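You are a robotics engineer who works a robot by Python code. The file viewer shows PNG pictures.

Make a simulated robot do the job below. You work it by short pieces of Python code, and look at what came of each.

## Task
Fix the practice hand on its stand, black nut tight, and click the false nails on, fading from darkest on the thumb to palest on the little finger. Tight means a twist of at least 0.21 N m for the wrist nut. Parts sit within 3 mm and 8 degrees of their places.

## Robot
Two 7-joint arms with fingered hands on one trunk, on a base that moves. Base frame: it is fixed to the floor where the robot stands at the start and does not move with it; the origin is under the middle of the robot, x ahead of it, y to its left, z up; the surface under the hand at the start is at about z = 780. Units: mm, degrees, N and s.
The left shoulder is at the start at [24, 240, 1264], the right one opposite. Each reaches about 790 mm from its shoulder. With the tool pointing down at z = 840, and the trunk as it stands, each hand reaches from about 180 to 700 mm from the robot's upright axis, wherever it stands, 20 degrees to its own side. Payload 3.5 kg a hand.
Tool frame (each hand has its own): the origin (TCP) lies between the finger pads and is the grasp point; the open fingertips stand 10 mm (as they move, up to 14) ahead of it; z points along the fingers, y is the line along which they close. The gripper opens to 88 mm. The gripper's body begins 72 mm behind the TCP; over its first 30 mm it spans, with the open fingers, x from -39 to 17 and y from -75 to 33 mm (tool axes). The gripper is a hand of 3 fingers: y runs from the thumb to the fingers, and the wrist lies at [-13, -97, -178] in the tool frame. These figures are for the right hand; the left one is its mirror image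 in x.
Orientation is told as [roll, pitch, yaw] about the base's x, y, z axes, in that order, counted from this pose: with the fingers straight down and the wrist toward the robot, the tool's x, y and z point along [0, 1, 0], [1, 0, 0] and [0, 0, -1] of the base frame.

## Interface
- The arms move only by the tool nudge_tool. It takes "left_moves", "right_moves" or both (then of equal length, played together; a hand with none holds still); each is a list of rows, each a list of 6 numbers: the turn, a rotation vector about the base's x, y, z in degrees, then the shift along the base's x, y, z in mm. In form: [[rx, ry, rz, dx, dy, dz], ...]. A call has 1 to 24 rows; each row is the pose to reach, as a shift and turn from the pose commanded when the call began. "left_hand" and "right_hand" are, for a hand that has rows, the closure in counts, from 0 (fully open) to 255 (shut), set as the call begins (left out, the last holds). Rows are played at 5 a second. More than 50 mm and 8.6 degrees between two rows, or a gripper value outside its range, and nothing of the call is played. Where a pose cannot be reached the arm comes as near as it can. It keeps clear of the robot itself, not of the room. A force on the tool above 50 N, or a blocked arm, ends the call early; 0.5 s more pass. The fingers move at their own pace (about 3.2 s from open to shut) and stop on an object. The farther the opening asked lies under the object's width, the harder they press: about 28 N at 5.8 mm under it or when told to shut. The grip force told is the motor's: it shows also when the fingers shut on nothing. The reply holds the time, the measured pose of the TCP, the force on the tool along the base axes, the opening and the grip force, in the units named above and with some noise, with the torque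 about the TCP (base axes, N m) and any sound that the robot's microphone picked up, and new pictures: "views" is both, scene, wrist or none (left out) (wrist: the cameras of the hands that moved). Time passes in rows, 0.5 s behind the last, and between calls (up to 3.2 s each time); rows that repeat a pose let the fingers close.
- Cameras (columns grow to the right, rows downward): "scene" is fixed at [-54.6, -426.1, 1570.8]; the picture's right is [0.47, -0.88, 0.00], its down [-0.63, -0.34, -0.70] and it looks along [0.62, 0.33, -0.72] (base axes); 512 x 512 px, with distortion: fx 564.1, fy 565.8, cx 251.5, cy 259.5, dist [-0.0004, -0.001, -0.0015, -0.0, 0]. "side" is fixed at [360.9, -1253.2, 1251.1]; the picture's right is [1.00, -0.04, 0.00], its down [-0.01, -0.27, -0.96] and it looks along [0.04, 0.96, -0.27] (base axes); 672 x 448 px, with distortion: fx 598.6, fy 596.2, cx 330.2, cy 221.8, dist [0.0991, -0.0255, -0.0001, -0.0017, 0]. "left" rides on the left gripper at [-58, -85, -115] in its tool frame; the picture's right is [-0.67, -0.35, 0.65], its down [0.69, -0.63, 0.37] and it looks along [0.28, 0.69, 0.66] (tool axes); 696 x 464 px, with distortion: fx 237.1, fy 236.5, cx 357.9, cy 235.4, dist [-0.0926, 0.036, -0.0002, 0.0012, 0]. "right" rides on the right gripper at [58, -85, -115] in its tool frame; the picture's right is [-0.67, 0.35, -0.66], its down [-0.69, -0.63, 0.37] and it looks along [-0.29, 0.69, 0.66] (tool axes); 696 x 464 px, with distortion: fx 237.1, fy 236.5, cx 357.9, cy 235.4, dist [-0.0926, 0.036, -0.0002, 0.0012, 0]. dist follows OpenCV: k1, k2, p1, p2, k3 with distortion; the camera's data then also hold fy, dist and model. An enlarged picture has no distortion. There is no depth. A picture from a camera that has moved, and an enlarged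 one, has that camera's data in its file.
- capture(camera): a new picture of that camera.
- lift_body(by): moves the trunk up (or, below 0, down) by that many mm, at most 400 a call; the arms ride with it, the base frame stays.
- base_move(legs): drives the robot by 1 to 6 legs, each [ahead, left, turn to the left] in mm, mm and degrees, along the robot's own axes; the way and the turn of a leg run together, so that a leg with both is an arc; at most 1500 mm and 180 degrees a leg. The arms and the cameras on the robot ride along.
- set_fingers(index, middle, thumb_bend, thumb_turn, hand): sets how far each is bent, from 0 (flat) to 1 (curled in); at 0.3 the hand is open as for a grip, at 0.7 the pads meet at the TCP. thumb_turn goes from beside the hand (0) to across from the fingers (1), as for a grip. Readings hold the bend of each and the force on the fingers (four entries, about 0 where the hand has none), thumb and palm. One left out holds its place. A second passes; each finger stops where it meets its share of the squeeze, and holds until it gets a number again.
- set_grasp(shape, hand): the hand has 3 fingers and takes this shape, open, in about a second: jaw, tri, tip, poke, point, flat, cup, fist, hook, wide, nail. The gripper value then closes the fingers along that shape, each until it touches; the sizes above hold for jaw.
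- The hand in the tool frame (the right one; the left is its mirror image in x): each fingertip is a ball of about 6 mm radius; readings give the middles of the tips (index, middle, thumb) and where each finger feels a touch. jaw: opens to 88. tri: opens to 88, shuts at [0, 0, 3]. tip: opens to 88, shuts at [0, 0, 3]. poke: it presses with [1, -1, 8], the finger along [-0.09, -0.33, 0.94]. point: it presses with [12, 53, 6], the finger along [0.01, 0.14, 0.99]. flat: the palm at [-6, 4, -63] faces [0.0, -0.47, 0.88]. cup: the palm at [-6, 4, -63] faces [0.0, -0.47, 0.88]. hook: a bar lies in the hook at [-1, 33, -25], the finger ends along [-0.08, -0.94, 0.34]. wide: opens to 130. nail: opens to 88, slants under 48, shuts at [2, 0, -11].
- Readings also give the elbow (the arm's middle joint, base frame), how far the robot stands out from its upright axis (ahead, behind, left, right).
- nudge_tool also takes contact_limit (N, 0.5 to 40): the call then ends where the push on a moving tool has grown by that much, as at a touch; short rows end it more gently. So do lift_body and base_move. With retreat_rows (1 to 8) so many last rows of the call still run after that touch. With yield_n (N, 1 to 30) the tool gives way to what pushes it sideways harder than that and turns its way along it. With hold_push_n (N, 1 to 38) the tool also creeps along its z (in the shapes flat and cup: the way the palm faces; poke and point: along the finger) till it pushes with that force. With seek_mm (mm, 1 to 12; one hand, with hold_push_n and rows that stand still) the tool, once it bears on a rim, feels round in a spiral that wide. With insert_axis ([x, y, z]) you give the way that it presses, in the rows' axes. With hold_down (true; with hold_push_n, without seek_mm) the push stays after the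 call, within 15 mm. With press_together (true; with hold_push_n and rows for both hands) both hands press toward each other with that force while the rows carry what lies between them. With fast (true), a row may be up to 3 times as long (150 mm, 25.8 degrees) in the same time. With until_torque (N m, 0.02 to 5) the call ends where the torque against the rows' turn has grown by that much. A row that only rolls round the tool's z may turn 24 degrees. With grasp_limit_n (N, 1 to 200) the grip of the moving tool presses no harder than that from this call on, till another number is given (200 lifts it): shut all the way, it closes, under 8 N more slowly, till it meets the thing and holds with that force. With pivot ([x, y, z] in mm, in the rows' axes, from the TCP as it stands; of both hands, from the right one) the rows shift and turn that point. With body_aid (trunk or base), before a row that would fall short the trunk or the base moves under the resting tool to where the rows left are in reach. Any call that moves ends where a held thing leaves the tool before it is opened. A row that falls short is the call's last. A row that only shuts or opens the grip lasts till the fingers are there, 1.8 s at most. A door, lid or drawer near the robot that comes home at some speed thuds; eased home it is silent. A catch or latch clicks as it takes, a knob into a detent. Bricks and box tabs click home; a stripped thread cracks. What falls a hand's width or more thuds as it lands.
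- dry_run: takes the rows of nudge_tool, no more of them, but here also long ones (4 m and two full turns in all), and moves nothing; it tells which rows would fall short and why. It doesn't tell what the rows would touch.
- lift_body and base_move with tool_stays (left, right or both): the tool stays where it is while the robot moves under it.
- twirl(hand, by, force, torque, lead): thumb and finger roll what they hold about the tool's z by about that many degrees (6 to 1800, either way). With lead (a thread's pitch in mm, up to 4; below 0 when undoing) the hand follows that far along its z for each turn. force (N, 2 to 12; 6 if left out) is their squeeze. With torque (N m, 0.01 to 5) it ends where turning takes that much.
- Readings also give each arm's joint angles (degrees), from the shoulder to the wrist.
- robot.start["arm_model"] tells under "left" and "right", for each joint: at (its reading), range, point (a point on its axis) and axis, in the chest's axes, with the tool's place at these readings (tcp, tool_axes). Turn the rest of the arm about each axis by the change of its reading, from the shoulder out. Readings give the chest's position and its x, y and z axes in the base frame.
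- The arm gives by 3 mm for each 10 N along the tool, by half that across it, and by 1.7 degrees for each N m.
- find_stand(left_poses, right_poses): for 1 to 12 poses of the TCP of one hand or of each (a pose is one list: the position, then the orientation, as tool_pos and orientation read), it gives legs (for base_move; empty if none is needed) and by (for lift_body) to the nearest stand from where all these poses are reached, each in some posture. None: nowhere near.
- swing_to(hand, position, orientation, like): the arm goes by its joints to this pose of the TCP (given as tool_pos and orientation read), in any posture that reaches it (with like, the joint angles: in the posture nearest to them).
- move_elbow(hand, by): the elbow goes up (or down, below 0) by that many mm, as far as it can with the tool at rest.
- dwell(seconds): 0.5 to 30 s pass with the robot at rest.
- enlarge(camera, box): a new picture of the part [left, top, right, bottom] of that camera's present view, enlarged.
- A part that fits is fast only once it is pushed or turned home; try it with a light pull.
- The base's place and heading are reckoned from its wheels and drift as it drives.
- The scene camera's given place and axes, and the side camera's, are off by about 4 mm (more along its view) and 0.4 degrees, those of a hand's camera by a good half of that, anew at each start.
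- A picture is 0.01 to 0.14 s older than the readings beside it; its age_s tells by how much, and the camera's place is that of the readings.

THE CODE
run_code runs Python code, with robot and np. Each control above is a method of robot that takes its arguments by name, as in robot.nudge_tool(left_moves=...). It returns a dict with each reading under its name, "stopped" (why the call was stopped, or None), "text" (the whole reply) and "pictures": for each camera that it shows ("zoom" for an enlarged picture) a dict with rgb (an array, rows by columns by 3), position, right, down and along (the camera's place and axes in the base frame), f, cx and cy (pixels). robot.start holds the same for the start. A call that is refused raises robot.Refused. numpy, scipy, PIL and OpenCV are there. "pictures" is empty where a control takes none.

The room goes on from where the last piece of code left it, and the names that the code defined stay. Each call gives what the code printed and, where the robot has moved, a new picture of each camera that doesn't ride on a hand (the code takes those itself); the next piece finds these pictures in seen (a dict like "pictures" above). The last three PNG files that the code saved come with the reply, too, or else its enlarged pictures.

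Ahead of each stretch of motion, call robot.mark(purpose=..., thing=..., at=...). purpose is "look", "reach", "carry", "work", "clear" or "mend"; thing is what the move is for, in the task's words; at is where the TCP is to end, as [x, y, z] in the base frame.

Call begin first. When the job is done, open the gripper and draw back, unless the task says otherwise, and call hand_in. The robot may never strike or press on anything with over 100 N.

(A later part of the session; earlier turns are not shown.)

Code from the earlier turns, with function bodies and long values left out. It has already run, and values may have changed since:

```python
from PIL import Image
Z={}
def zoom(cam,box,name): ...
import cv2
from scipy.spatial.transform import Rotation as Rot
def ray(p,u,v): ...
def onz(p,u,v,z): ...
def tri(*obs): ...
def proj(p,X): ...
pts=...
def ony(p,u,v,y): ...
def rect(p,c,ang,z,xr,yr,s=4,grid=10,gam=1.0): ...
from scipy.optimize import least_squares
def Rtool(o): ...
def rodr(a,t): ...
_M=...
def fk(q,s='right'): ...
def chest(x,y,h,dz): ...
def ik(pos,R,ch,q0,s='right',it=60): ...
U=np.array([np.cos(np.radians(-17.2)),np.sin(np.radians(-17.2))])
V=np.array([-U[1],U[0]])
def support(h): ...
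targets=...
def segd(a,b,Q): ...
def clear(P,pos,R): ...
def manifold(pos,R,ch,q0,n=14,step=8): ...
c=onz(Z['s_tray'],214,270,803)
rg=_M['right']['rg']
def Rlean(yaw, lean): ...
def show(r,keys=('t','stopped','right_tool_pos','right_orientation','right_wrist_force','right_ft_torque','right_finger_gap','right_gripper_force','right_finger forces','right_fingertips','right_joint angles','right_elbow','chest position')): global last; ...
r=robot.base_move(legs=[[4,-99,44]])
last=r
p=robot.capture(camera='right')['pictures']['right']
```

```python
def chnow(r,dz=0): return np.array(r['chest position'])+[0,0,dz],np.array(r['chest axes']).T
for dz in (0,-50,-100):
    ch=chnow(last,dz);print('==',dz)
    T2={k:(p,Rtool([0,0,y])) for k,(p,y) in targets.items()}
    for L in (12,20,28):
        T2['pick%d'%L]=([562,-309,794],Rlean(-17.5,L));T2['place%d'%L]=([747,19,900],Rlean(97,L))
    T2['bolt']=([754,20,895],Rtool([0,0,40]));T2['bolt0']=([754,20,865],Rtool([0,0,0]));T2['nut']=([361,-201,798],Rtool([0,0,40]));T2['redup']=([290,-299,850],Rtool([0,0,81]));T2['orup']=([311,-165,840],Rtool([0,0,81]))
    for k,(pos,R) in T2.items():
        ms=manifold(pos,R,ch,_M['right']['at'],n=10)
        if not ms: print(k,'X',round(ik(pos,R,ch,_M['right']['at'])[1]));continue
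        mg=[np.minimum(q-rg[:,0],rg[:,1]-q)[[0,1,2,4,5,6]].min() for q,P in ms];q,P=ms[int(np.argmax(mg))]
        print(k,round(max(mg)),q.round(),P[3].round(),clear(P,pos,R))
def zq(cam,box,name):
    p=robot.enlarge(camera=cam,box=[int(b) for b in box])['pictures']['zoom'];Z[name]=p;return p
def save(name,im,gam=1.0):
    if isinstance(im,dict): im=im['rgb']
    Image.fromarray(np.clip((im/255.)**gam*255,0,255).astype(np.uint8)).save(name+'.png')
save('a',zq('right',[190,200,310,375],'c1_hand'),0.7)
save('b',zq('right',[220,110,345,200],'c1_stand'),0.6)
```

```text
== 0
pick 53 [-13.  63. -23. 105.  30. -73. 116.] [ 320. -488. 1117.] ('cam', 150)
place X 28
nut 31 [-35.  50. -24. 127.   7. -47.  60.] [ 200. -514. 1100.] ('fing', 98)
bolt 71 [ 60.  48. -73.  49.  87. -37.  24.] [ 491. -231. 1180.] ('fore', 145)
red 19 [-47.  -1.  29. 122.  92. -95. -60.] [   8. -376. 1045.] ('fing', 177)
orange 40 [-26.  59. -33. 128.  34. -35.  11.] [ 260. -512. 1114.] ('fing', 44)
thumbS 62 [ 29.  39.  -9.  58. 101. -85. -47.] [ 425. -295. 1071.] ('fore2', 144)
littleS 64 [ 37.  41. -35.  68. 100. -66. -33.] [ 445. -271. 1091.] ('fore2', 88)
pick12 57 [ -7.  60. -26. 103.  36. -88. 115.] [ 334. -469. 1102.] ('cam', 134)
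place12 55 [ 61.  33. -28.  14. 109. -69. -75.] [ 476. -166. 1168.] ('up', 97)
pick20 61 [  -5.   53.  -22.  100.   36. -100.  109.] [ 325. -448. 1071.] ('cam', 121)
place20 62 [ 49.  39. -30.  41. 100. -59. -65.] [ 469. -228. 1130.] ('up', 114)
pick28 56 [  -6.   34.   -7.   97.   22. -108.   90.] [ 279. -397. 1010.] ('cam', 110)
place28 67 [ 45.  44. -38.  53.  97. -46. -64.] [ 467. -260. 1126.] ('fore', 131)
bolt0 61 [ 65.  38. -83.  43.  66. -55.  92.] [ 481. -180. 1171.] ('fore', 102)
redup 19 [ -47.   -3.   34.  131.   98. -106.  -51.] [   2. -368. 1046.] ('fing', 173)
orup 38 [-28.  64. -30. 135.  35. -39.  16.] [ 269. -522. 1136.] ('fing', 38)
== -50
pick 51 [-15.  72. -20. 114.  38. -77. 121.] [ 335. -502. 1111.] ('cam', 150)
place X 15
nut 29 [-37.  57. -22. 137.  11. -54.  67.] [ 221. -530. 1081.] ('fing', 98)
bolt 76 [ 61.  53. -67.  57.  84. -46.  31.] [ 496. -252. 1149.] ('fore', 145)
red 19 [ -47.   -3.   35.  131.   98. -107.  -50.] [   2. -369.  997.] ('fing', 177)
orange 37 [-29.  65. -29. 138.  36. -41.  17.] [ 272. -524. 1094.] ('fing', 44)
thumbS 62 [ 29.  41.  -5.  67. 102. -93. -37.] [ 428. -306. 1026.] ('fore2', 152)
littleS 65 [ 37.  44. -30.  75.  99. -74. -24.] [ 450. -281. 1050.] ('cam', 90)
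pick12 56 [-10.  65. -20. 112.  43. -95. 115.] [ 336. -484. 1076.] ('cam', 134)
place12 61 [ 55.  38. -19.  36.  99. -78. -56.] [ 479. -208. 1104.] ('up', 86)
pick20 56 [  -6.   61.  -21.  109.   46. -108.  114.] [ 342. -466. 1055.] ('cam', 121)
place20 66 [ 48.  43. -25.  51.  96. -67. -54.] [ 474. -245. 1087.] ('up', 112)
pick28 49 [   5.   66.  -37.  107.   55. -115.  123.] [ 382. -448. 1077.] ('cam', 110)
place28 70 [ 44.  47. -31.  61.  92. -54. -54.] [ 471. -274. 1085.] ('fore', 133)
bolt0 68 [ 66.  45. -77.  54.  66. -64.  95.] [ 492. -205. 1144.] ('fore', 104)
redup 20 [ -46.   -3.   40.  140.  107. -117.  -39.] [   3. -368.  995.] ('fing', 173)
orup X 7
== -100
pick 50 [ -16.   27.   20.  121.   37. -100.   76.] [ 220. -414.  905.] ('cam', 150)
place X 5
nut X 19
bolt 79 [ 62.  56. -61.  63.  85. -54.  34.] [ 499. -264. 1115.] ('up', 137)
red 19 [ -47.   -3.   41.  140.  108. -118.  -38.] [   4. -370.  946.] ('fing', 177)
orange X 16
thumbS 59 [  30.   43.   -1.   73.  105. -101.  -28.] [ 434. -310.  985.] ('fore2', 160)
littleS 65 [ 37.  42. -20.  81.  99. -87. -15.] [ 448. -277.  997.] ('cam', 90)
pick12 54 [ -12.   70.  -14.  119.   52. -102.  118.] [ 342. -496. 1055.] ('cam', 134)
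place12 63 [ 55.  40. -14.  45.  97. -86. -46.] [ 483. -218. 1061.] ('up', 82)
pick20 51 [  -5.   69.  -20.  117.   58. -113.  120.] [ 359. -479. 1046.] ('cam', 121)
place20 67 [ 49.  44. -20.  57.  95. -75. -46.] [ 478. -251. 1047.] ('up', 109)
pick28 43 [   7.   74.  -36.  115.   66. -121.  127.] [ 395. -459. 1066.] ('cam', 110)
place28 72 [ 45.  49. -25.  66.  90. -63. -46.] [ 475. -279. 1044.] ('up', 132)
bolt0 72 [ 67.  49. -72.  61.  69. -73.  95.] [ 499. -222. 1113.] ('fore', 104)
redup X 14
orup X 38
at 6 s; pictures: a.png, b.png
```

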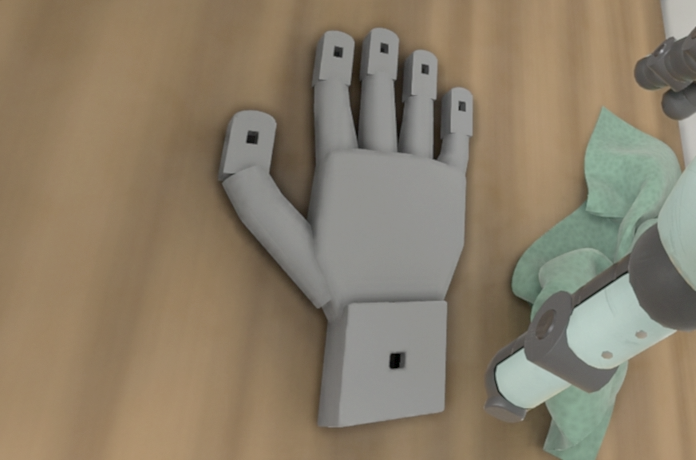

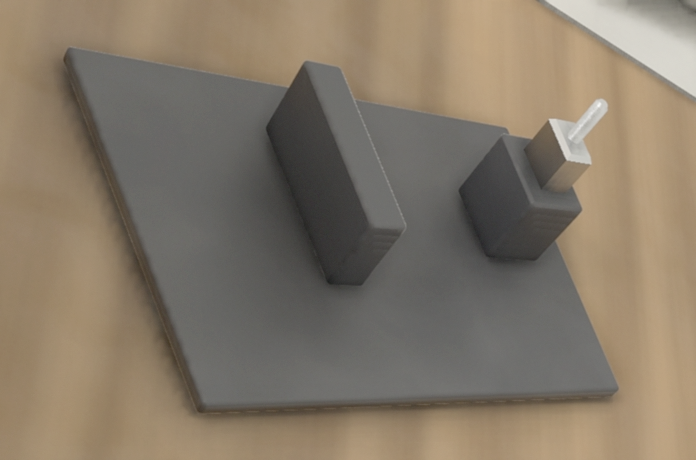

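```python
OBS={}
def ob(name,*l):
    for n,u,v in l: OBS.setdefault(name,{})[n]=(u,v)
for k in ['bolt tip','wrist hole','wrist c -x -y','wrist c +x -y','wrist c +x +y','wrist c -x +y','thumb','index','middle','ring','little','nut','tray -x-y','tray +x-y','tray +x+y','plate near-right corner(+x,-y)','plate (-x,-y)']: ob(k,*pts[k])
ob('key--',('s_stand',285,110),('d_stud',301,157),('c1_stand',565,161))
ob('key+-',('s_stand',296,93),('d_stud',357,153),('c1_stand',591,163))
ob('key-+',('s_stand',247,101),('d_stud',268,133),('c1_stand',549,119))
ob('bolt tip',('c1_stand',603,100.5))
ob('plate near-right corner(+x,-y)',('c1_stand',618,391));ob('plate (-x,-y)',('c1_stand',201,406))
ob('wrist hole',('c1_hand',397.5,360.5),('r_hand',478.5,340))
ob('wrist c -x -y',('c1_hand',339,426),('r_hand',464,388));ob('wrist c +x -y',('c1_hand',444,411),('r_hand',537,375))
ob('wrist c +x +y',('c1_hand',447,300),('r_hand',487,294));ob('wrist c -x +y',('c1_hand',349,302),('r_hand',412,297))
for k,a,b in [('thumb',(252,137),(213.5,170.5)),('index',(338,52),(220,73)),('middle',(384.5,48),(260,64.5)),('ring',(424.5,69),(316,85)),('little',(462,106),(378.5,124.5))]: ob(k,('c1_hand',*a),('r_hand',*b))
ob('nut',('r_tray',309.5,126.5));ob('tray -x-y',('r_tray',314,433));ob('tray +x-y',('r_tray',542,333));ob('tray +x+y',('r_tray',298,57))
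def camtype(n): return 'scene' if n.startswith('s') else 'side' if n.startswith('d') else 'hand0' if n.startswith('r_') else 'hand'
CAL=np.zeros(21)
def corr(p,ty,x=None):
    x=CAL if x is None else x
    o={'scene':0,'side':6,'hand':12,'hand0':12}[ty]
    Rm=np.array([p['right'],p['down'],p['along']],float).T
    pos=np.array(p['position'])+Rm@x[o:o+3];Rm=Rm@Rot.from_rotvec(np.radians(x[o+3:o+6])).as_matrix()
    if ty=='hand0':
        Rz=rodr([0,0,1],np.radians(x[20]));pos=Rz@pos+[x[18],x[19],0];Rm=Rz@Rm
    q=dict(p);q.update(position=pos,right=Rm[:,0],down=Rm[:,1],along=Rm[:,2]);return q
def C(n): return corr(Z[n],camtype(n))
SIG=np.array([3,3,5,.3,.3,.3]*2+[1.7,1.7,2.5,.17,.17,.17]+[4,4,.6])
def ba(verbose=True):
    global CAL,PT
    names=[k for k in OBS if len(OBS[k])>1]
    X0=np.array([tri(*[(C(n),*uv) for n,uv in OBS[k].items()])[0] for k in names])
    ims=sorted({n for k in names for n in OBS[k]})
    grp=sorted({n.split('_')[0] for n in ims if camtype(n).startswith('hand')})
    def res(x):
        X=x[21:21+3*len(names)].reshape(-1,3);g=x[21+3*len(names):].reshape(-1,6);out=[x[:21]/SIG,(g/[.25,.25,.25,.06,.06,.06]).ravel()]
        for n in ims:
            xx=x[:21].copy()
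            if camtype(n).startswith('hand'): xx[12:18]+=g[grp.index(n.split('_')[0])]
            c=corr(Z[n],camtype(n),xx);idx=[i for i,k in enumerate(names) if n in OBS[k]]
            uv=np.array([OBS[names[i]][n] for i in idx]);w=np.array([2.0 if any(s in names[i] for s in (' c ','tray','plate','bolt','key')) else 0.8 for i in idx])
            out.append(((proj(c,X[idx])-uv)/w[:,None]).ravel())
        return np.concatenate(out)
    s=least_squares(res,np.r_[CAL,X0.ravel(),np.zeros(6*len(grp))],loss='soft_l1',f_scale=2)
    CAL=s.x[:21];cov=np.linalg.inv(s.jac.T@s.jac);sd=np.sqrt(np.diag(cov))
    PT={k:s.x[21+3*i:24+3*i] for i,k in enumerate(names)}
    print('rms',np.sqrt(np.mean(s.fun**2)).round(2));print(CAL[:18].reshape(3,6),CAL[18:]);print('sd hand',sd[12:18])
    if verbose:
        for i,k in enumerate(names): print(k,PT[k],sd[21+3*i:24+3*i])
ba()
```

```text
rms 0.42
[[ 1.87 -0.17  0.71  0.22  0.46  0.27]
 [-1.37  2.18 -0.87  0.03  0.34  0.17]
 [ 0.09 -1.1  -0.61  0.18 -0.05 -0.27]] [ 1.8   0.58 -0.27]
sd hand [1.52 1.62 2.2  0.15 0.14 0.14]
bolt tip [760.26  11.75 875.36] [3.39 3.2  3.18]
wrist hole [ 563.81 -322.97  813.16] [2.25 1.87 2.71]
wrist c -x -y [ 531.8  -339.28  812.06] [2.2  1.91 2.74]
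wrist c +x -y [ 580.3  -354.87  812.2 ] [2.32 1.94 2.74]
wrist c +x +y [ 597.09 -304.28  812.34] [2.4  1.99 2.8 ]
wrist c -x +y [ 548.17 -288.53  812.4 ] [2.28 1.96 2.82]
thumb [ 525.89 -193.08  798.09] [2.29 2.05 2.95]
index [ 578.35 -147.13  798.12] [2.47 2.22 3.03]
middle [ 606.66 -145.42  798.01] [2.55 2.25 3.04]
ring [ 629.74 -161.42  797.96] [2.6  2.23 3.02]
little [ 648.63 -189.55  798.02] [2.63 2.17 2.98]
nut [ 366.92 -207.43  802.49] [2.06 1.98 3.04]
tray -x-y [ 267.56 -321.1   786.38] [2.01 1.91 3.09]
tray +x-y [ 370.05 -338.55  786.79] [2.03 1.91 2.92]
tray +x+y [ 399.55 -163.48  787.92] [2.2  2.25 3.23]
plate near-right corner(+x,-y) [802.27 -69.95 791.5 ] [3.48 2.93 3.4 ]
plate (-x,-y) [605.43 -90.2  790.63] [2.69 2.57 3.3 ]
key-- [754.32   0.56 850.93] [3.28 3.11 3.2 ]
key+- [768.33   2.22 851.31] [3.34 3.14 3.2 ]
key-+ [752.12  20.13 851.1 ] [3.31 3.22 3.24]
at 6 s; pictures: none, as the robot has not moved
```

```python
cmdP=np.array(last['right_tool_pos'],float);cmdR=Rtool(last['right_orientation'])
def meas(r=None):
    r=r or last;return np.array(r['right_tool_pos'],float),Rtool(r['right_orientation'])
def rows_of(poses): return [[*map(float,Rot.from_matrix(R@cmdR.T).as_rotvec(degrees=True)),*map(float,np.array(P)-cmdP)] for P,R in poses]
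def path(way,R1=None,step=40,astep=7.5,n=None,rspan=(0,1)):
    """smooth path through corner points (corners rounded), eased at both ends"""
    R1=cmdR if R1 is None else R1
    W=np.array([cmdP]+[np.array(w,float) for w in way])
    for _ in range(3):
        if len(W)>2:
            N=[W[0]]
            for i in range(1,len(W)-1):
                a=W[i-1]-W[i];b=W[i+1]-W[i];m=min(np.linalg.norm(a),np.linalg.norm(b))*0.3
                N+=[W[i]+a/np.linalg.norm(a)*m,W[i]+b/np.linalg.norm(b)*m]
            W=np.array(N+[W[-1]])
    s=np.r_[0,np.cumsum(np.linalg.norm(np.diff(W,axis=0),axis=1))];rv=Rot.from_matrix(R1@cmdR.T).as_rotvec()
    if n is None: n=int(min(24,max(2,np.ceil(1.25*s[-1]/step),np.ceil(1.25*np.degrees(np.linalg.norm(rv))/astep/(rspan[1]-rspan[0])))))
    t=(np.arange(n)+.5)/n;v=np.minimum(1,np.minimum(t,1-t)/0.2+0.1);f=np.cumsum(v)/v.sum()
    return [(np.array([np.interp(a*s[-1],s,W[:,k]) for k in range(3)]),Rot.from_rotvec(rv*np.clip((a-rspan[0])/(rspan[1]-rspan[0]),0,1)).as_matrix()@cmdR) for a in f]
def go(poses,quiet=False,**kw):
    global cmdP,cmdR,last
    r=robot.nudge_tool(right_moves=rows_of(poses),**kw);last=r
    if r['stopped'] or 'measured one' in r['text'] or kw.get('hold_push_n') or kw.get('yield_n'): cmdP,cmdR=meas(r)
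    else: cmdP,cmdR=np.array(poses[-1][0],float),poses[-1][1]
    if not quiet: show(r)
    return r
def dry(poses): print(robot.dry_run(right_moves=rows_of(poses))['text'].split('\n')[:-1])
def counts(mm): return int(round(255*(1-mm/88)))
ha=np.radians(72.0);hx=np.array([np.cos(ha),np.sin(ha),0])
Rg=Rlean(-18,22);Pg=np.r_[PT['wrist hole'][:2],796]+4*hx
ps=path([Pg+[0,0,50]],Rg);dry(ps)
robot.mark(purpose='reach',thing='practice hand',at=[float(a) for a in Pg])
r=go(ps,right_hand=counts(72),views='wrist');Z['c2']=r['pictures']['right'];save('a',Z['c2'],0.7)
```

```text
['every row is in reach']
t: 9.5
right_tool_pos: [564.3, -317.9, 846.9]
right_orientation: [-21.9, 0.3, -18.0]
right_wrist_force: [-0.7, 0.8, -0.3]
right_ft_torque: [-0.02, 0.0, -0.01]
right_finger_gap: 71.1
right_gripper_force: 0.1
right_bend: [0.37, 0.38, 0.38, 0.98]
right_finger forces: [0.1, 0.1, 0.1, 0.1, 0.1, 0.0]
right_fingertips: [[5.4, 42.0, 3.6], [-8.3, 42.1, 3.0], [0.3, -40.8, 2.1]]
right_joint angles: [-9.9, 30.7, 6.0, 108.6, 26.1, -110.6, 81.7]
right_elbow: [256.0, -400.6, 1008.4]
right joints allow a turn about the tool's z of: [120.0, -310.0]
robot x, y, heading: [27.3, -75.2, 36.7]
chest position: [16.4, -87.0, 1263.8]
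stops so far: 1
at 10 s; pictures: scene, side, a.png
```

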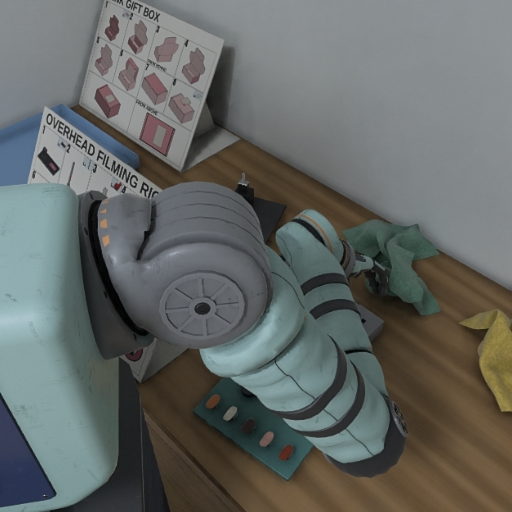

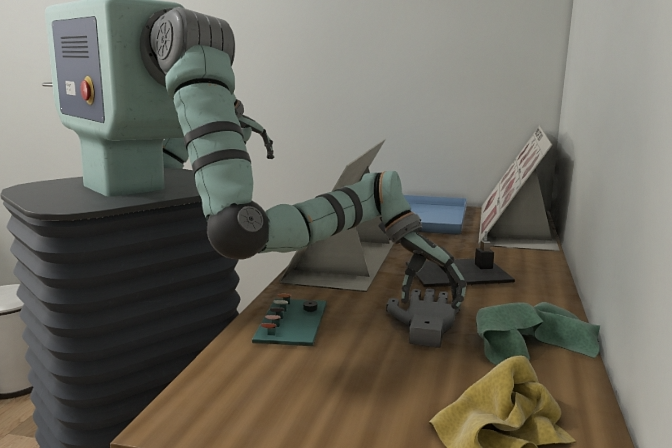

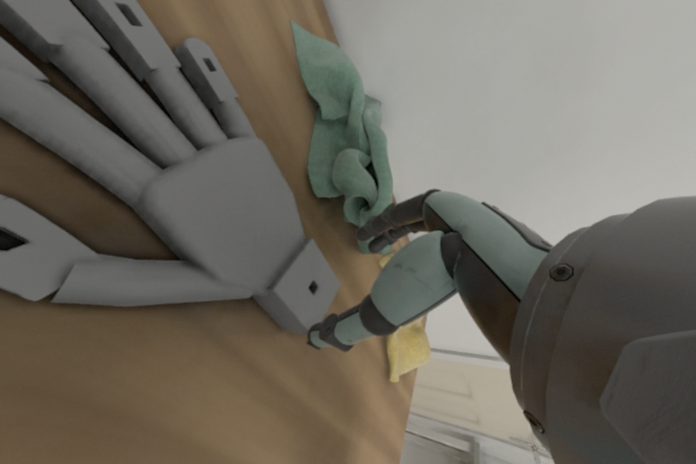

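```python
save('a',zq('right',[240,220,400,360],'c2_w'),0.7)
save('b',zq('right',[100,0,260,110],'c2_f'),0.7)
save('c',zq('side',[370,268,490,348],'d2'),0.7)
for k in ['wrist hole','wrist c +x +y','wrist c +x -y','wrist c -x +y']: print(k,proj(C('c2_w'),PT[k]))
for k in ['ring','little']: print(k,proj(C('c2_f'),PT[k]))
P,R=meas();tips=P+np.array(last['right_fingertips'])@R.T
print(proj(C('c2_w'),tips),proj(C('d2'),tips))
```

```text
wrist hole [[312.98 205.13]]
wrist c +x +y [[308.53  42.19]]
wrist c +x -y [[401.99 194.76]]
wrist c -x +y [[171.26 210.27]]
ring [[74.64 12.73]]
little [[416.62 220.72]]
[[466.07  56.45]
 [504.43  92.99]
 [315.69 384.84]] [[462.31 221.3 ]
 [460.47 220.02]
 [187.73 186.55]]
at 10 s; pictures: a.png, b.png, c.png
```

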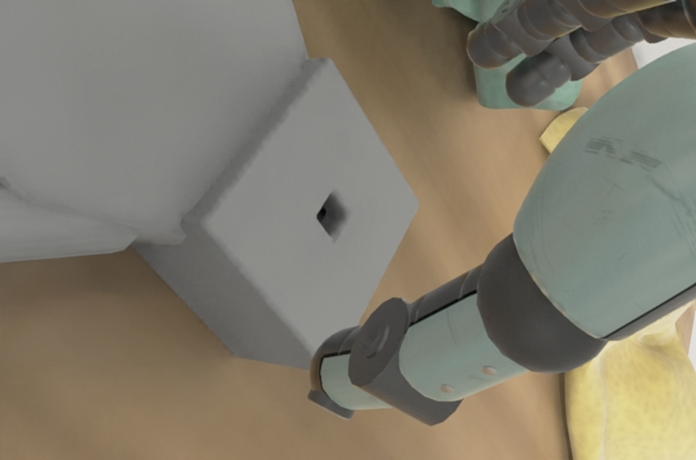

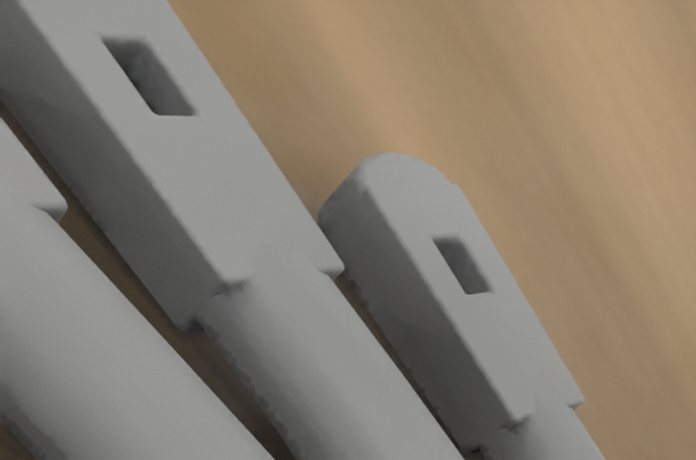

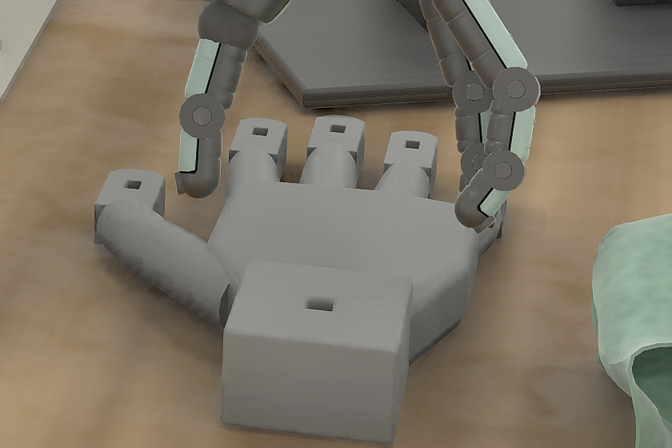

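```python
def crop(p,c,half,s,gam=0.6,marks=(),grid=10):
    im=p['rgb'] if isinstance(p,dict) else p
    x0,y0=int(round(c[0]-half)),int(round(c[1]-half))
    M=np.array([[s,0,-x0*s],[0,s,-y0*s]],float)
    o=cv2.warpAffine(im,M,(int(2*half*s),int(2*half*s)),flags=cv2.INTER_CUBIC)
    o=np.clip((o/255.)**gam*255,0,255).astype(np.uint8)
    for x in range(-(-x0//grid)*grid,x0+2*half,grid):
        cv2.line(o,(int((x-x0)*s),0),(int((x-x0)*s),6),(255,255,0),1);cv2.putText(o,str(x),(int((x-x0)*s)-10,18),0,0.35,(255,255,0))
        for y in range(-(-y0//grid)*grid,y0+2*half,grid): cv2.circle(o,(int((x-x0)*s),int((y-y0)*s)),1,(255,255,0),-1)
    for y in range(-(-y0//grid)*grid,y0+2*half,grid): cv2.putText(o,str(y),(0,int((y-y0)*s)+4),0,0.35,(255,255,0))
    for m in marks:
        cc=(int(round((m[0]-x0)*s*16)),int(round((m[1]-y0)*s*16)))
        cv2.circle(o,cc,int((m[2]*s if len(m)>2 else 2)*16),(255,0,0),1,cv2.LINE_AA,4)
    return o
def rad(n,X,r=6): c=C(n);return c['f']*r/((X-c['position'])@c['along'])
a=crop(Z['c2_w'],(505,65),60,4,marks=[(489,47,rad('c2_w',tips[0])),(528,85,rad('c2_w',tips[1]))])
b=crop(Z['c2_w'],(345,375),60,4,marks=[(341,375,rad('c2_w',tips[2]))])
c=crop(Z['d2'],(200,175),40,6,marks=[(201,180,rad('d2',tips[2]))])
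d=crop(Z['d2'],(475,205),40,6,marks=[(473,209,rad('d2',tips[1]))])
save('a',np.vstack([np.hstack([a,b]),np.hstack([c,d])]))
```

```text
at 10 s; pictures: a.png
```

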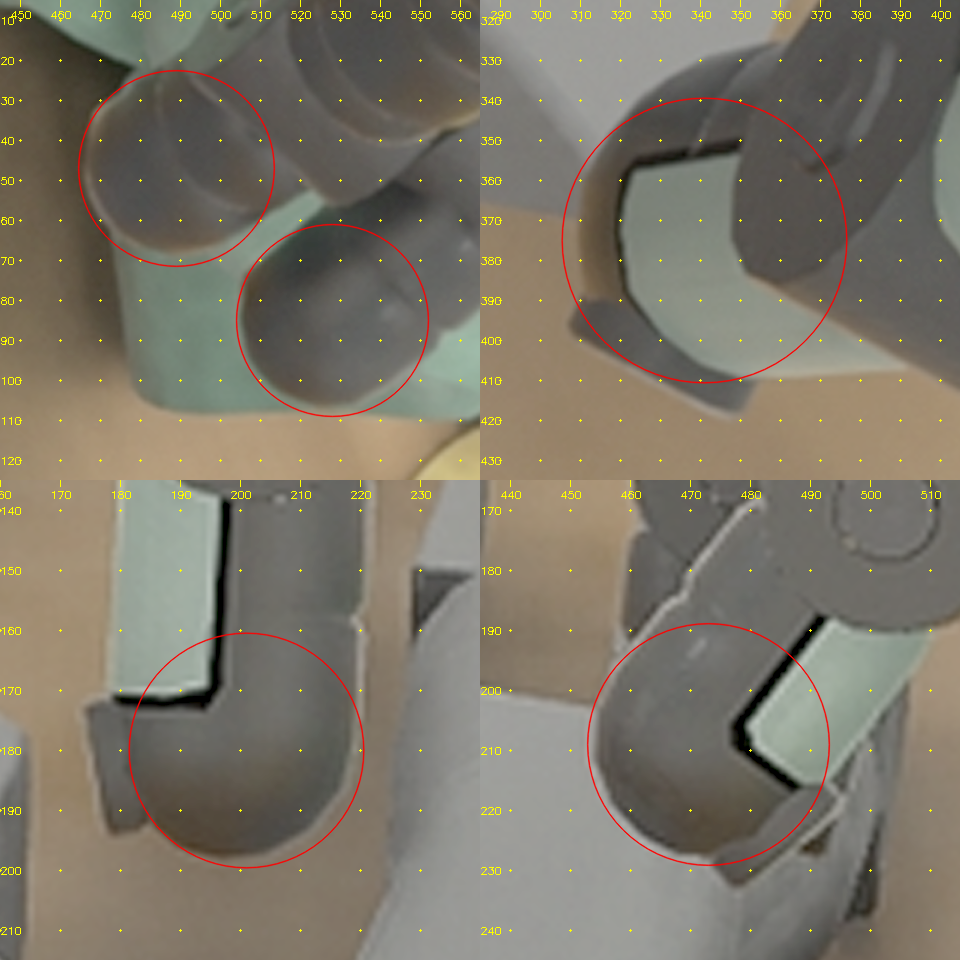

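```python
KN=[('c2_w',tips[0],(488.5,45.5),1.8),('c2_w',tips[1],(528,84),1.8),('c2_w',tips[2],(343,374),3),('d2',tips[2],(201,179),2.5),('d2',tips[1],(473,209),2.5)]
ob('wrist hole',('c2_w',333,216));ob('wrist c +x +y',('c2_w',327,58));ob('wrist c +x -y',('c2_w',419,205));ob('wrist c -x +y',('c2_w',196,220))
def diag(a,b,c,d):
    h=lambda p:np.r_[p,1.];x=np.cross(np.cross(h(a),h(c)),np.cross(h(b),h(d)));return x[:2]/x[2]
ob('ring',('c2_f',*diag((101,37),(145,38),(197,116),(156,115))));ob('little',('c2_f',*diag((432,237),(459,236),(493,292),(466,294))))
def ba(verbose=True):
    global CAL,PT,sol
    names=[k for k in OBS if len(OBS[k])>1]
    X0=np.array([tri(*[(C(n),*uv) for n,uv in OBS[k].items()])[0] for k in names])
    ims=sorted({n for k in names for n in OBS[k]})
    grp=sorted({n.split('_')[0] for n in ims if camtype(n).startswith('hand')})
    def res(x):
        X=x[21:21+3*len(names)].reshape(-1,3);g=x[21+3*len(names):].reshape(-1,6);out=[x[:21]/SIG,(g/[.4,.4,.4,.08,.08,.08]).ravel()]
        for n in ims:
            xx=x[:21].copy()
            if camtype(n).startswith('hand'): xx[12:18]+=g[grp.index(n.split('_')[0])]
            c=corr(Z[n],camtype(n),xx);idx=[i for i,k in enumerate(names) if n in OBS[k]]
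            uv=np.array([OBS[names[i]][n] for i in idx]);w=np.array([2.0 if any(s in names[i] for s in (' c ','tray','plate','bolt','key')) else 0.8 for i in idx])
            out.append(((proj(c,X[idx])-uv)/w[:,None]).ravel())
        for n,Xk,uv,sg in KN: out.append((proj(corr(Z[n],camtype(n),x[:21]),Xk)[0]-uv)/sg)
        return np.concatenate(out)
    s=least_squares(res,np.r_[CAL,X0.ravel(),np.zeros(6*len(grp))],loss='soft_l1',f_scale=2);sol=s
    CAL=s.x[:21];cov=np.linalg.inv(s.jac.T@s.jac);sd=np.sqrt(np.diag(cov))
    PT={k:s.x[21+3*i:24+3*i] for i,k in enumerate(names)}
    print('rms',np.sqrt(np.mean(s.fun**2)).round(2));print(CAL[:18].reshape(3,6),CAL[18:]);print('sd hand',sd[12:18]);print('known res',s.fun[-2*len(KN):]);print(grp,s.x[21+3*len(names):].reshape(-1,6))
    if verbose:
        for i,k in enumerate(names): print(k,PT[k],sd[21+3*i:24+3*i])
SIG[12:15]=[2.3,2.3,3.5];SIG[15:18]=.22
ba()
```

```text
rms 0.58
[[ 2.    1.81  2.94 -0.02  0.51  0.16]
 [-1.64  2.96  1.37 -0.09  0.16  0.28]
 [-5.31  0.99 -2.36  0.12 -0.   -0.56]] [ 4.54 -2.49 -0.39]
sd hand [0.5  0.51 0.82 0.13 0.12 0.14]
known res [-0.59  1.02 -1.76 -0.07  1.46 -2.46 -0.19 -0.84  0.47  0.4 ]
['c1', 'c2', 'r'] [[ 0.18  0.4   0.27 -0.1   0.05 -0.08]
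 [-0.21 -0.03 -0.51  0.04 -0.04 -0.02]
 [ 0.23 -0.12 -0.17  0.05  0.04  0.05]]
bolt tip [753.95   7.71 872.14] [1.57 1.87 1.4 ]
wrist hole [ 559.25 -325.7   811.36] [0.43 0.56 0.52]
wrist c -x -y [ 527.39 -341.98  810.36] [0.61 0.76 0.79]
wrist c +x -y [ 575.65 -357.63  810.65] [0.56 0.69 0.65]
wrist c +x +y [ 592.12 -307.07  810.32] [0.57 0.67 0.67]
wrist c -x +y [ 543.91 -290.98  810.12] [0.53 0.66 0.65]
thumb [ 521.12 -196.62  796.23] [0.57 0.75 0.75]
index [ 573.2  -150.94  796.08] [0.64 0.86 0.8 ]
middle [ 601.38 -149.19  795.91] [0.67 0.88 0.8 ]
ring [ 624.37 -165.35  796.08] [0.65 0.82 0.77]
little [ 643.23 -192.92  795.79] [0.64 0.74 0.7 ]
nut [ 362.98 -211.    800.96] [0.82 0.96 1.12]
tray -x-y [ 264.27 -324.09  785.26] [1.06 1.18 1.45]
tray +x-y [ 366.33 -341.39  785.49] [0.9  1.05 1.12]
tray +x+y [ 395.33 -167.41  786.35] [0.94 1.25 1.34]
plate near-right corner(+x,-y) [795.79 -73.91 788.97] [1.5  1.61 1.42]
plate (-x,-y) [599.98 -94.36 788.48] [0.98 1.3  1.29]
key-- [748.05  -3.55 847.9 ] [1.33 1.73 1.24]
key+- [761.99  -1.87 848.24] [1.37 1.75 1.26]
key-+ [745.79  15.86 848.05] [1.37 1.81 1.29]
at 10 s; pictures: none, as the robot has not moved
```

```python
e1=PT['wrist c +x +y']-PT['wrist c +x -y']+PT['wrist c -x +y']-PT['wrist c -x -y'];e2=PT['wrist c +x +y']-PT['wrist c -x +y']+PT['wrist c +x -y']-PT['wrist c -x -y']
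print(np.degrees(np.arctan2(e1[1],e1[0])),np.degrees(np.arctan2(e2[1],e2[0]))+90)
hy=np.array([-hx[1],hx[0],0]);H0=np.r_[PT['wrist hole'][:2],780.]
FN=['thumb','index','middle','ring','little']
for k in FN: print(k,np.array([hx,hy,[0,0,1]])@(PT[k]-H0))
Pg=H0+8*hx+[0,0,17]
r=go(path([Pg],Rg,n=5),contact_limit=8,quiet=True);print(r['stopped'],r['right_tool_pos'],r['right_finger forces'])
if not r['stopped']:
    r=go([(cmdP,cmdR)]*3,right_hand=255,views='wrist');Z['c3']=r['pictures']['right'];save('a',Z['c3'],0.7);R3=r
    save('b',zq('right',[270,200,430,340],'c3_w'),0.7)
    save('c',zq('side',[370,268,490,348],'d3'),0.7)
```

```text
72.01055691273292 71.78747917354627
thumb [110.98  76.15  16.23]
index [170.52  40.73  16.08]
middle [180.89  14.47  15.91]
ring [172.62 -12.39  16.08]
little [152.23 -38.84  15.79]
None [560.8, -315.2, 798.1] [0.0, 0.1, 0.0, 0.0, 0.0, 0.0]
t: 13.9
right_tool_pos: [561.9, -316.7, 799.2]
right_orientation: [-22.0, 0.4, -18.0]
right_wrist_force: [-0.6, 1.4, 0.0]
right_mean force: [-0.09, -0.12, 0.26]
right_ft_torque: [0.04, 0.07, -0.01]
right_finger_gap: 40.1
right_gripper_force: 27.8
right_bend: [0.48, 0.48, 0.55, 1.0]
right_finger forces: [17.8, 10.1, 0.0, 0.0, 28.3, 0.0]
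right_fingertips: [[4.0, 29.6, 3.3], [-10.5, 30.7, 2.8], [0.0, -27.7, 2.9]]
right_touch: [[3.6, 26.8, 2.4], [-9.8, 26.5, 2.8], [0.5, -24.9, 2.6]]
right_joint angles: [-10.0, 30.4, 1.0, 100.6, 19.6, -100.7, 83.1]
right_elbow: [250.9, -400.6, 1006.4]
right joints allow a turn about the tool's z of: [110.0, -300.0]
robot x, y, heading: [27.3, -75.2, 36.7]
chest position: [16.6, -86.9, 1263.8]
stops so far: 1
at 14 s; pictures: scene, side, a.png, b.png, c.png
```

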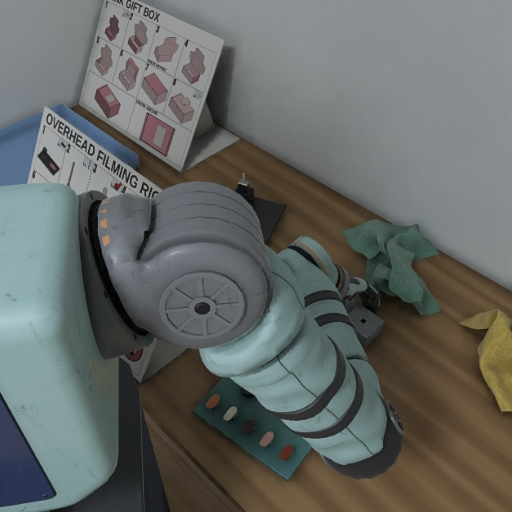

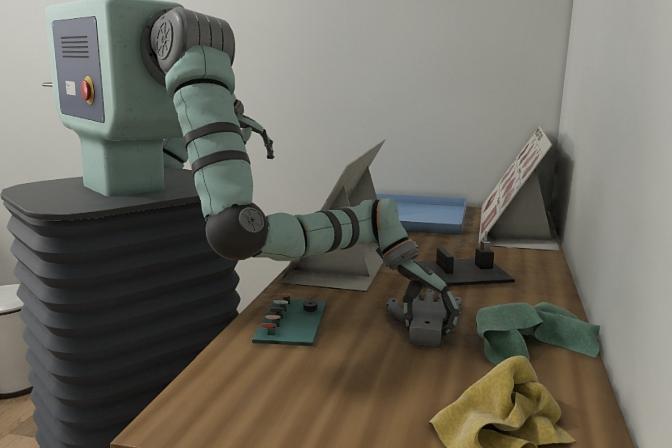

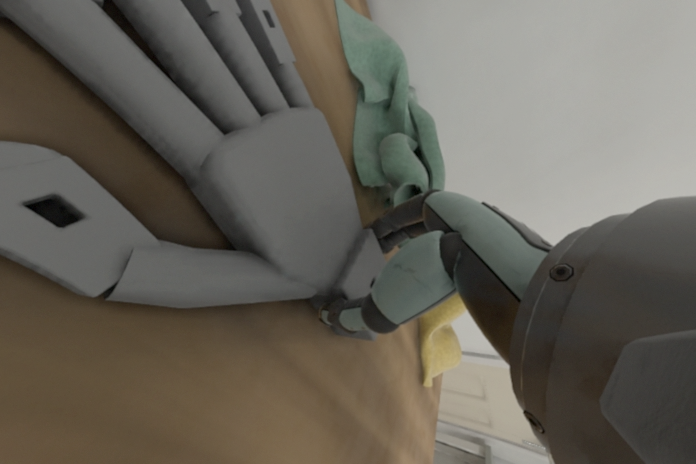

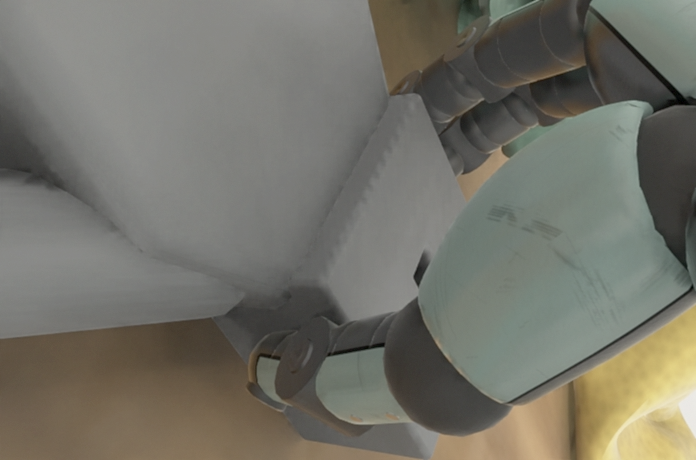

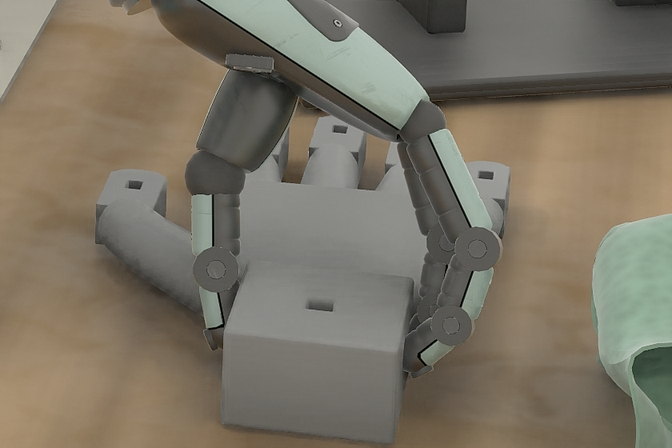

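```python
zq('right',[0,150,150,270],'c3_t');zq('right',[200,0,330,90],'c3_l')
robot.mark(purpose='carry',thing='practice hand',at=[746,7,846])
r=go(path([cmdP+[0,0,30]],n=4),views='wrist');Z['c4']=r['pictures']['right'];save('a',Z['c4'],0.7);R4=r
save('c',zq('side',[370,268,490,348],'d4'),0.7)
```

```text
t: 15.0
right_tool_pos: [562.3, -316.9, 827.8]
right_orientation: [-22.0, 0.3, -18.0]
right_wrist_force: [-0.8, -0.2, -1.5]
right_ft_torque: [-0.13, 0.01, -0.03]
right_finger_gap: 39.6
right_gripper_force: 28.0
right_bend: [0.48, 0.48, 0.55, 1.0]
right_finger forces: [16.8, 11.5, 0.0, 0.0, 28.4, 0.0]
right_fingertips: [[4.0, 29.6, 3.3], [-9.6, 29.9, 3.4], [0.0, -27.7, 2.9]]
right_touch: [[4.3, 27.4, 3.3], [-10.3, 27.1, 3.8], [0.0, -23.8, 2.9]]
right_joint angles: [-10.3, 30.5, 3.7, 105.9, 23.3, -106.9, 82.5]
right_elbow: [253.7, -404.1, 1008.0]
right joints allow a turn about the tool's z of: [110.0, -310.0]
robot x, y, heading: [27.3, -75.2, 36.7]
chest position: [16.7, -87.1, 1263.9]
stops so far: 1
at 15 s; pictures: scene, side, a.png, c.png
```

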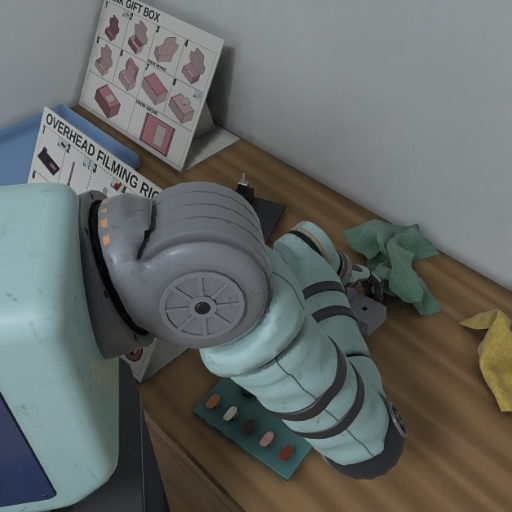

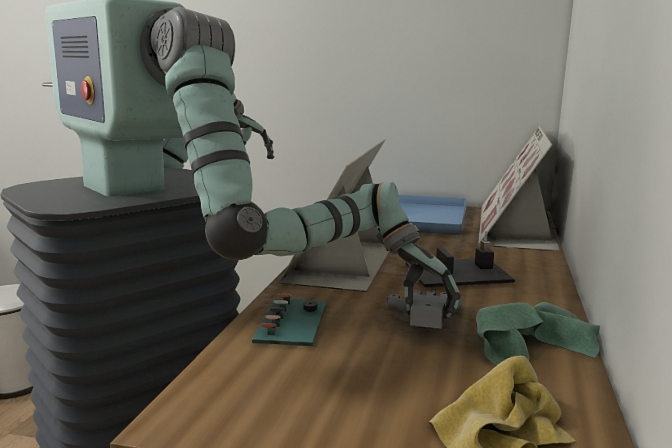

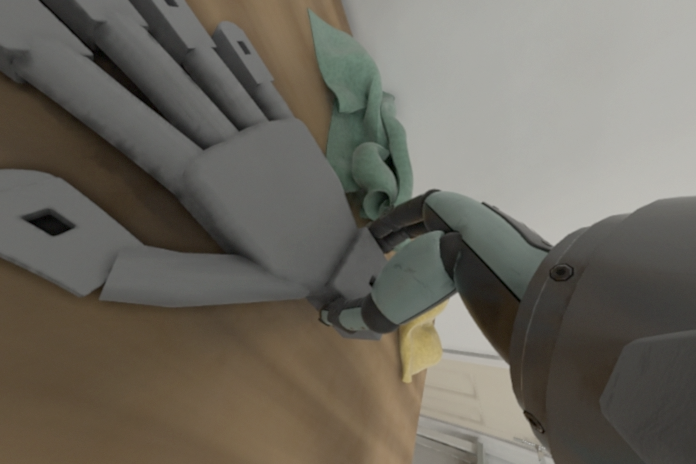

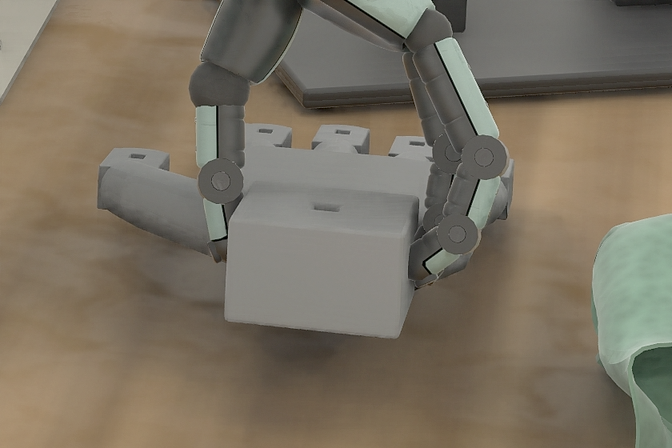

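```python
Pp=H0+89*hx+[0,0,15]
robot.mark(purpose='mend',thing='practice hand',at=[float(a) for a in Pp])
r=go(path([Pg+[0,0,1]],n=5),quiet=True);print(r['right_tool_pos'],r['right_wrist_force'],r['right_ft_torque'])
r=go([(cmdP,cmdR)],right_hand=counts(68),quiet=True);print(r['t'],r['right_finger_gap'],r['right_finger forces'])
Rp=Rlean(-18,5)
ps=path([cmdP+[0,0,45],Pp+[0,0,42]],Rp,n=8,rspan=(0.15,1));dry(ps)
r=go(ps,right_hand=0,views='wrist');Z['c5']=r['pictures']['right'];save('a',Z['c5'],0.7);R5=r
save('b',zq('side',[370,268,490,348],'d5'),0.7)
```

```text
[562.5, -316.2, 798.8] [-0.6, 0.3, 0.8] [0.01, 0.06, 0.03]
17.9 68.1 [0.1, 0.0, 0.1, 0.0, 0.0, 0.1]
['every row is in reach']
t: 19.9
right_tool_pos: [588.1, -240.3, 837.6]
right_orientation: [-5.0, 0.0, -18.0]
right_wrist_force: [0.0, -0.2, 0.1]
right_ft_torque: [0.03, 0.01, 0.02]
right_finger_gap: 86.3
right_gripper_force: 0.1
right_bend: [0.31, 0.3, 0.33, 0.98]
right_finger forces: [0.0, 0.0, 0.0, 0.2, 0.0, 0.1]
right_fingertips: [[5.0, 49.3, 1.6], [-8.6, 50.7, 4.2], [-0.3, -49.7, 1.4]]
right_joint angles: [-5.7, 27.8, 4.0, 106.8, 25.4, -98.8, 85.7]
right_elbow: [267.8, -378.5, 999.6]
right joints allow a turn about the tool's z of: [120.0, -300.0]
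robot x, y, heading: [27.3, -75.2, 36.7]
chest position: [16.5, -86.8, 1263.8]
stops so far: 1
at 20 s; pictures: scene, side, a.png, b.png
```

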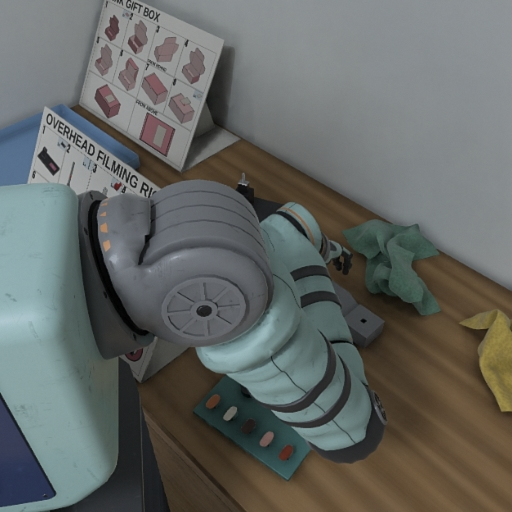

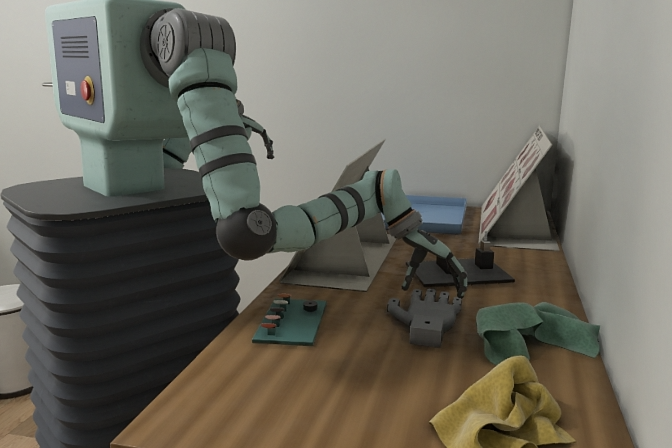

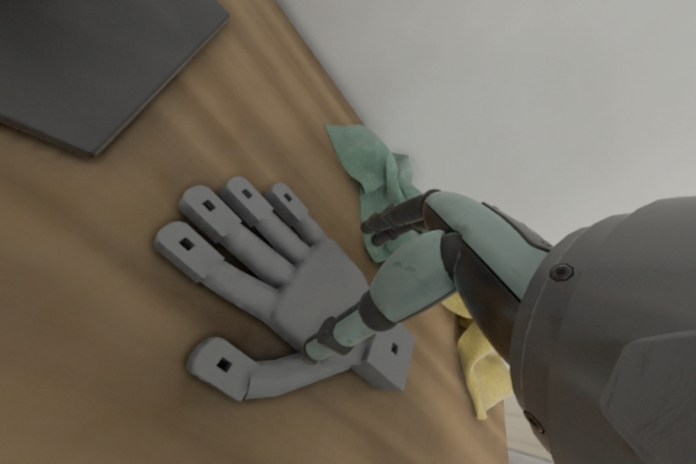

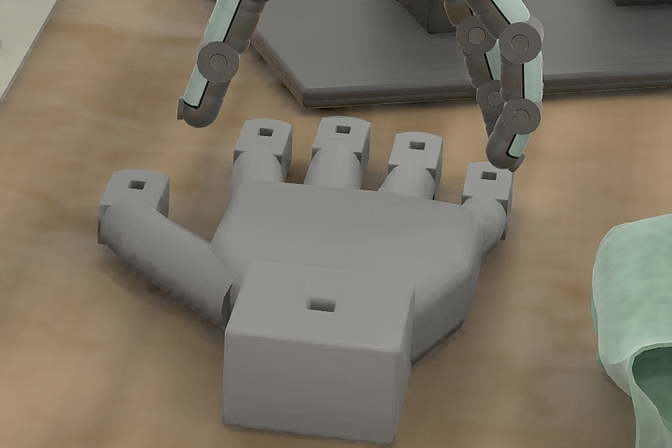

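```python
def zat(cam,X,name,w=116):
    base=robot.capture(camera=cam)['pictures'][cam]
    uv=proj(corr(base,camtype(name)),X).mean(0);H,W=base['rgb'].shape[:2];h=w*H/W
    x0=np.clip(uv[0]-w/2,0,W-w);y0=np.clip(uv[1]-h/2,0,H-h)
    return zq(cam,[x0,y0,x0+w,y0+h],name)
def sock(n,X,ang,size=(7.2,5.4),s=16,rng=3.5):
    """find a dark rectangle of the given size near X on its z plane"""
    im=rect(C(n),X,ang,X[2],(-12,12),(-10,10),s=s,grid=0)
    g=cv2.GaussianBlur(np.log(im.mean(2)+8).astype(np.float32),(0,0),1.5)
    gx=cv2.Sobel(g,-1,1,0);gy=cv2.Sobel(g,-1,0,1)
    w,h=int(round(size[0]*s/2)),int(round(size[1]*s/2))
    sx=cv2.blur(np.sign(gx)*np.sqrt(np.abs(gx)),(3,2*h-6));sy=cv2.blur(np.sign(gy)*np.sqrt(np.abs(gy)),(2*w-6,3))
    sc=-np.roll(sx,w,1)+np.roll(sx,-w,1)-np.roll(sy,h,0)+np.roll(sy,-h,0)
    m=np.full(sc.shape,-9.);k=int(rng*s);m[10*s-k:10*s+k,12*s-k:12*s+k]=0
    v,u=np.unravel_index(np.argmax(sc+m),sc.shape);q=7
    l=u-w-q+np.argmin(sx[v,u-w-q:u-w+q+1]);rr=u+w-q+np.argmax(sx[v,u+w-q:u+w+q+1]);t=v-h-q+np.argmin(sy[v-h-q:v-h+q+1,u]);b=v+h-q+np.argmax(sy[v+h-q:v+h+q+1,u])
    dx=(l+rr)/2/s-12;dy=10-(t+b)/2/s;a=np.radians(ang)
    Xn=np.array(X)+dx*np.array([np.cos(a),np.sin(a),0])+dy*np.array([-np.sin(a),np.cos(a),0])
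    im=np.clip((im/255.)**0.7*255,0,255).astype(np.uint8);cv2.rectangle(im,(int(l),int(t)),(int(rr),int(b)),(255,0,0),1)
    return Xn,im,((rr-l)/s,(b-t)/s)
ims=[];ims2=[]
for k in FN+['wrist hole']:
    sz=(8.6,8.6) if k=='wrist hole' else (7.2,5.4)
    n='c5_'+k;zat('right',PT[k],n,80);X,im,s_=sock(n,PT[k],71.6,sz);ims.append(im);ob(k+'B',(n,*proj(C(n),X)[0]))
    X2,im,s2=sock('d5',PT[k],71.6,sz);ims2.append(im);ob(k+'B',('d5',*proj(C('d5'),X2)[0]))
    print(k,X-PT[k],s_,X2-PT[k],s2,Z[n]['f'])
save('a',np.vstack([np.hstack(ims[:3]),np.hstack(ims[3:]),np.hstack(ims2[:3]),np.hstack(ims2[3:])]))
save('b',zq('right',[280,200,440,380],'c5_tips'),0.7)
save('c',zq('right',[40,0,260,170],'c5_plate'),0.7)
P,R=meas();tips5=P+np.array(last['right_fingertips'])@R.T
print(proj(C('c5_tips'),tips5),proj(C('d5'),tips5),proj(C('c5_plate'),[PT['plate (-x,-y)'],PT['plate near-right corner(+x,-y)']]))
```

```text
thumb [3.93 1.03 0.  ] (np.float64(6.9375), np.float64(4.8125)) [1.45 0.21 0.  ] (np.float64(6.5625), np.float64(5.0)) 1814.1
index [4.29 0.91 0.  ] (np.float64(6.8125), np.float64(5.1875)) [ 1.78 -0.2   0.  ] (np.float64(6.625), np.float64(4.875)) 1844.8
middle [4.12 0.31 0.  ] (np.float64(6.8125), np.float64(5.25)) [ 1.69 -0.56  0.  ] (np.float64(6.5), np.float64(4.8125)) 1865.5
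ring [4.04 0.57 0.  ] (np.float64(6.75), np.float64(4.9375)) [ 1.45 -0.88  0.  ] (np.float64(6.5), np.float64(5.1875)) 1920.2
little [3.75 0.17 0.  ] (np.float64(6.8125), np.float64(4.75)) [ 1.39 -0.56  0.  ] (np.float64(6.5625), np.float64(4.875)) 1989.0
wrist hole [2.74 0.6  0.  ] (np.float64(8.875), np.float64(8.3125)) [ 0.54 -0.54  0.  ] (np.float64(8.1875), np.float64(8.125)) 1896.6
[[374.1   71.96]
 [396.31 100.74]
 [240.69 377.11]] [[513.46 131.02]
 [514.81 151.3 ]
 [206.61 105.37]] [[182.25 427.43]
 [551.84  42.44]]
at 20 s; pictures: a.png, b.png, c.png
```

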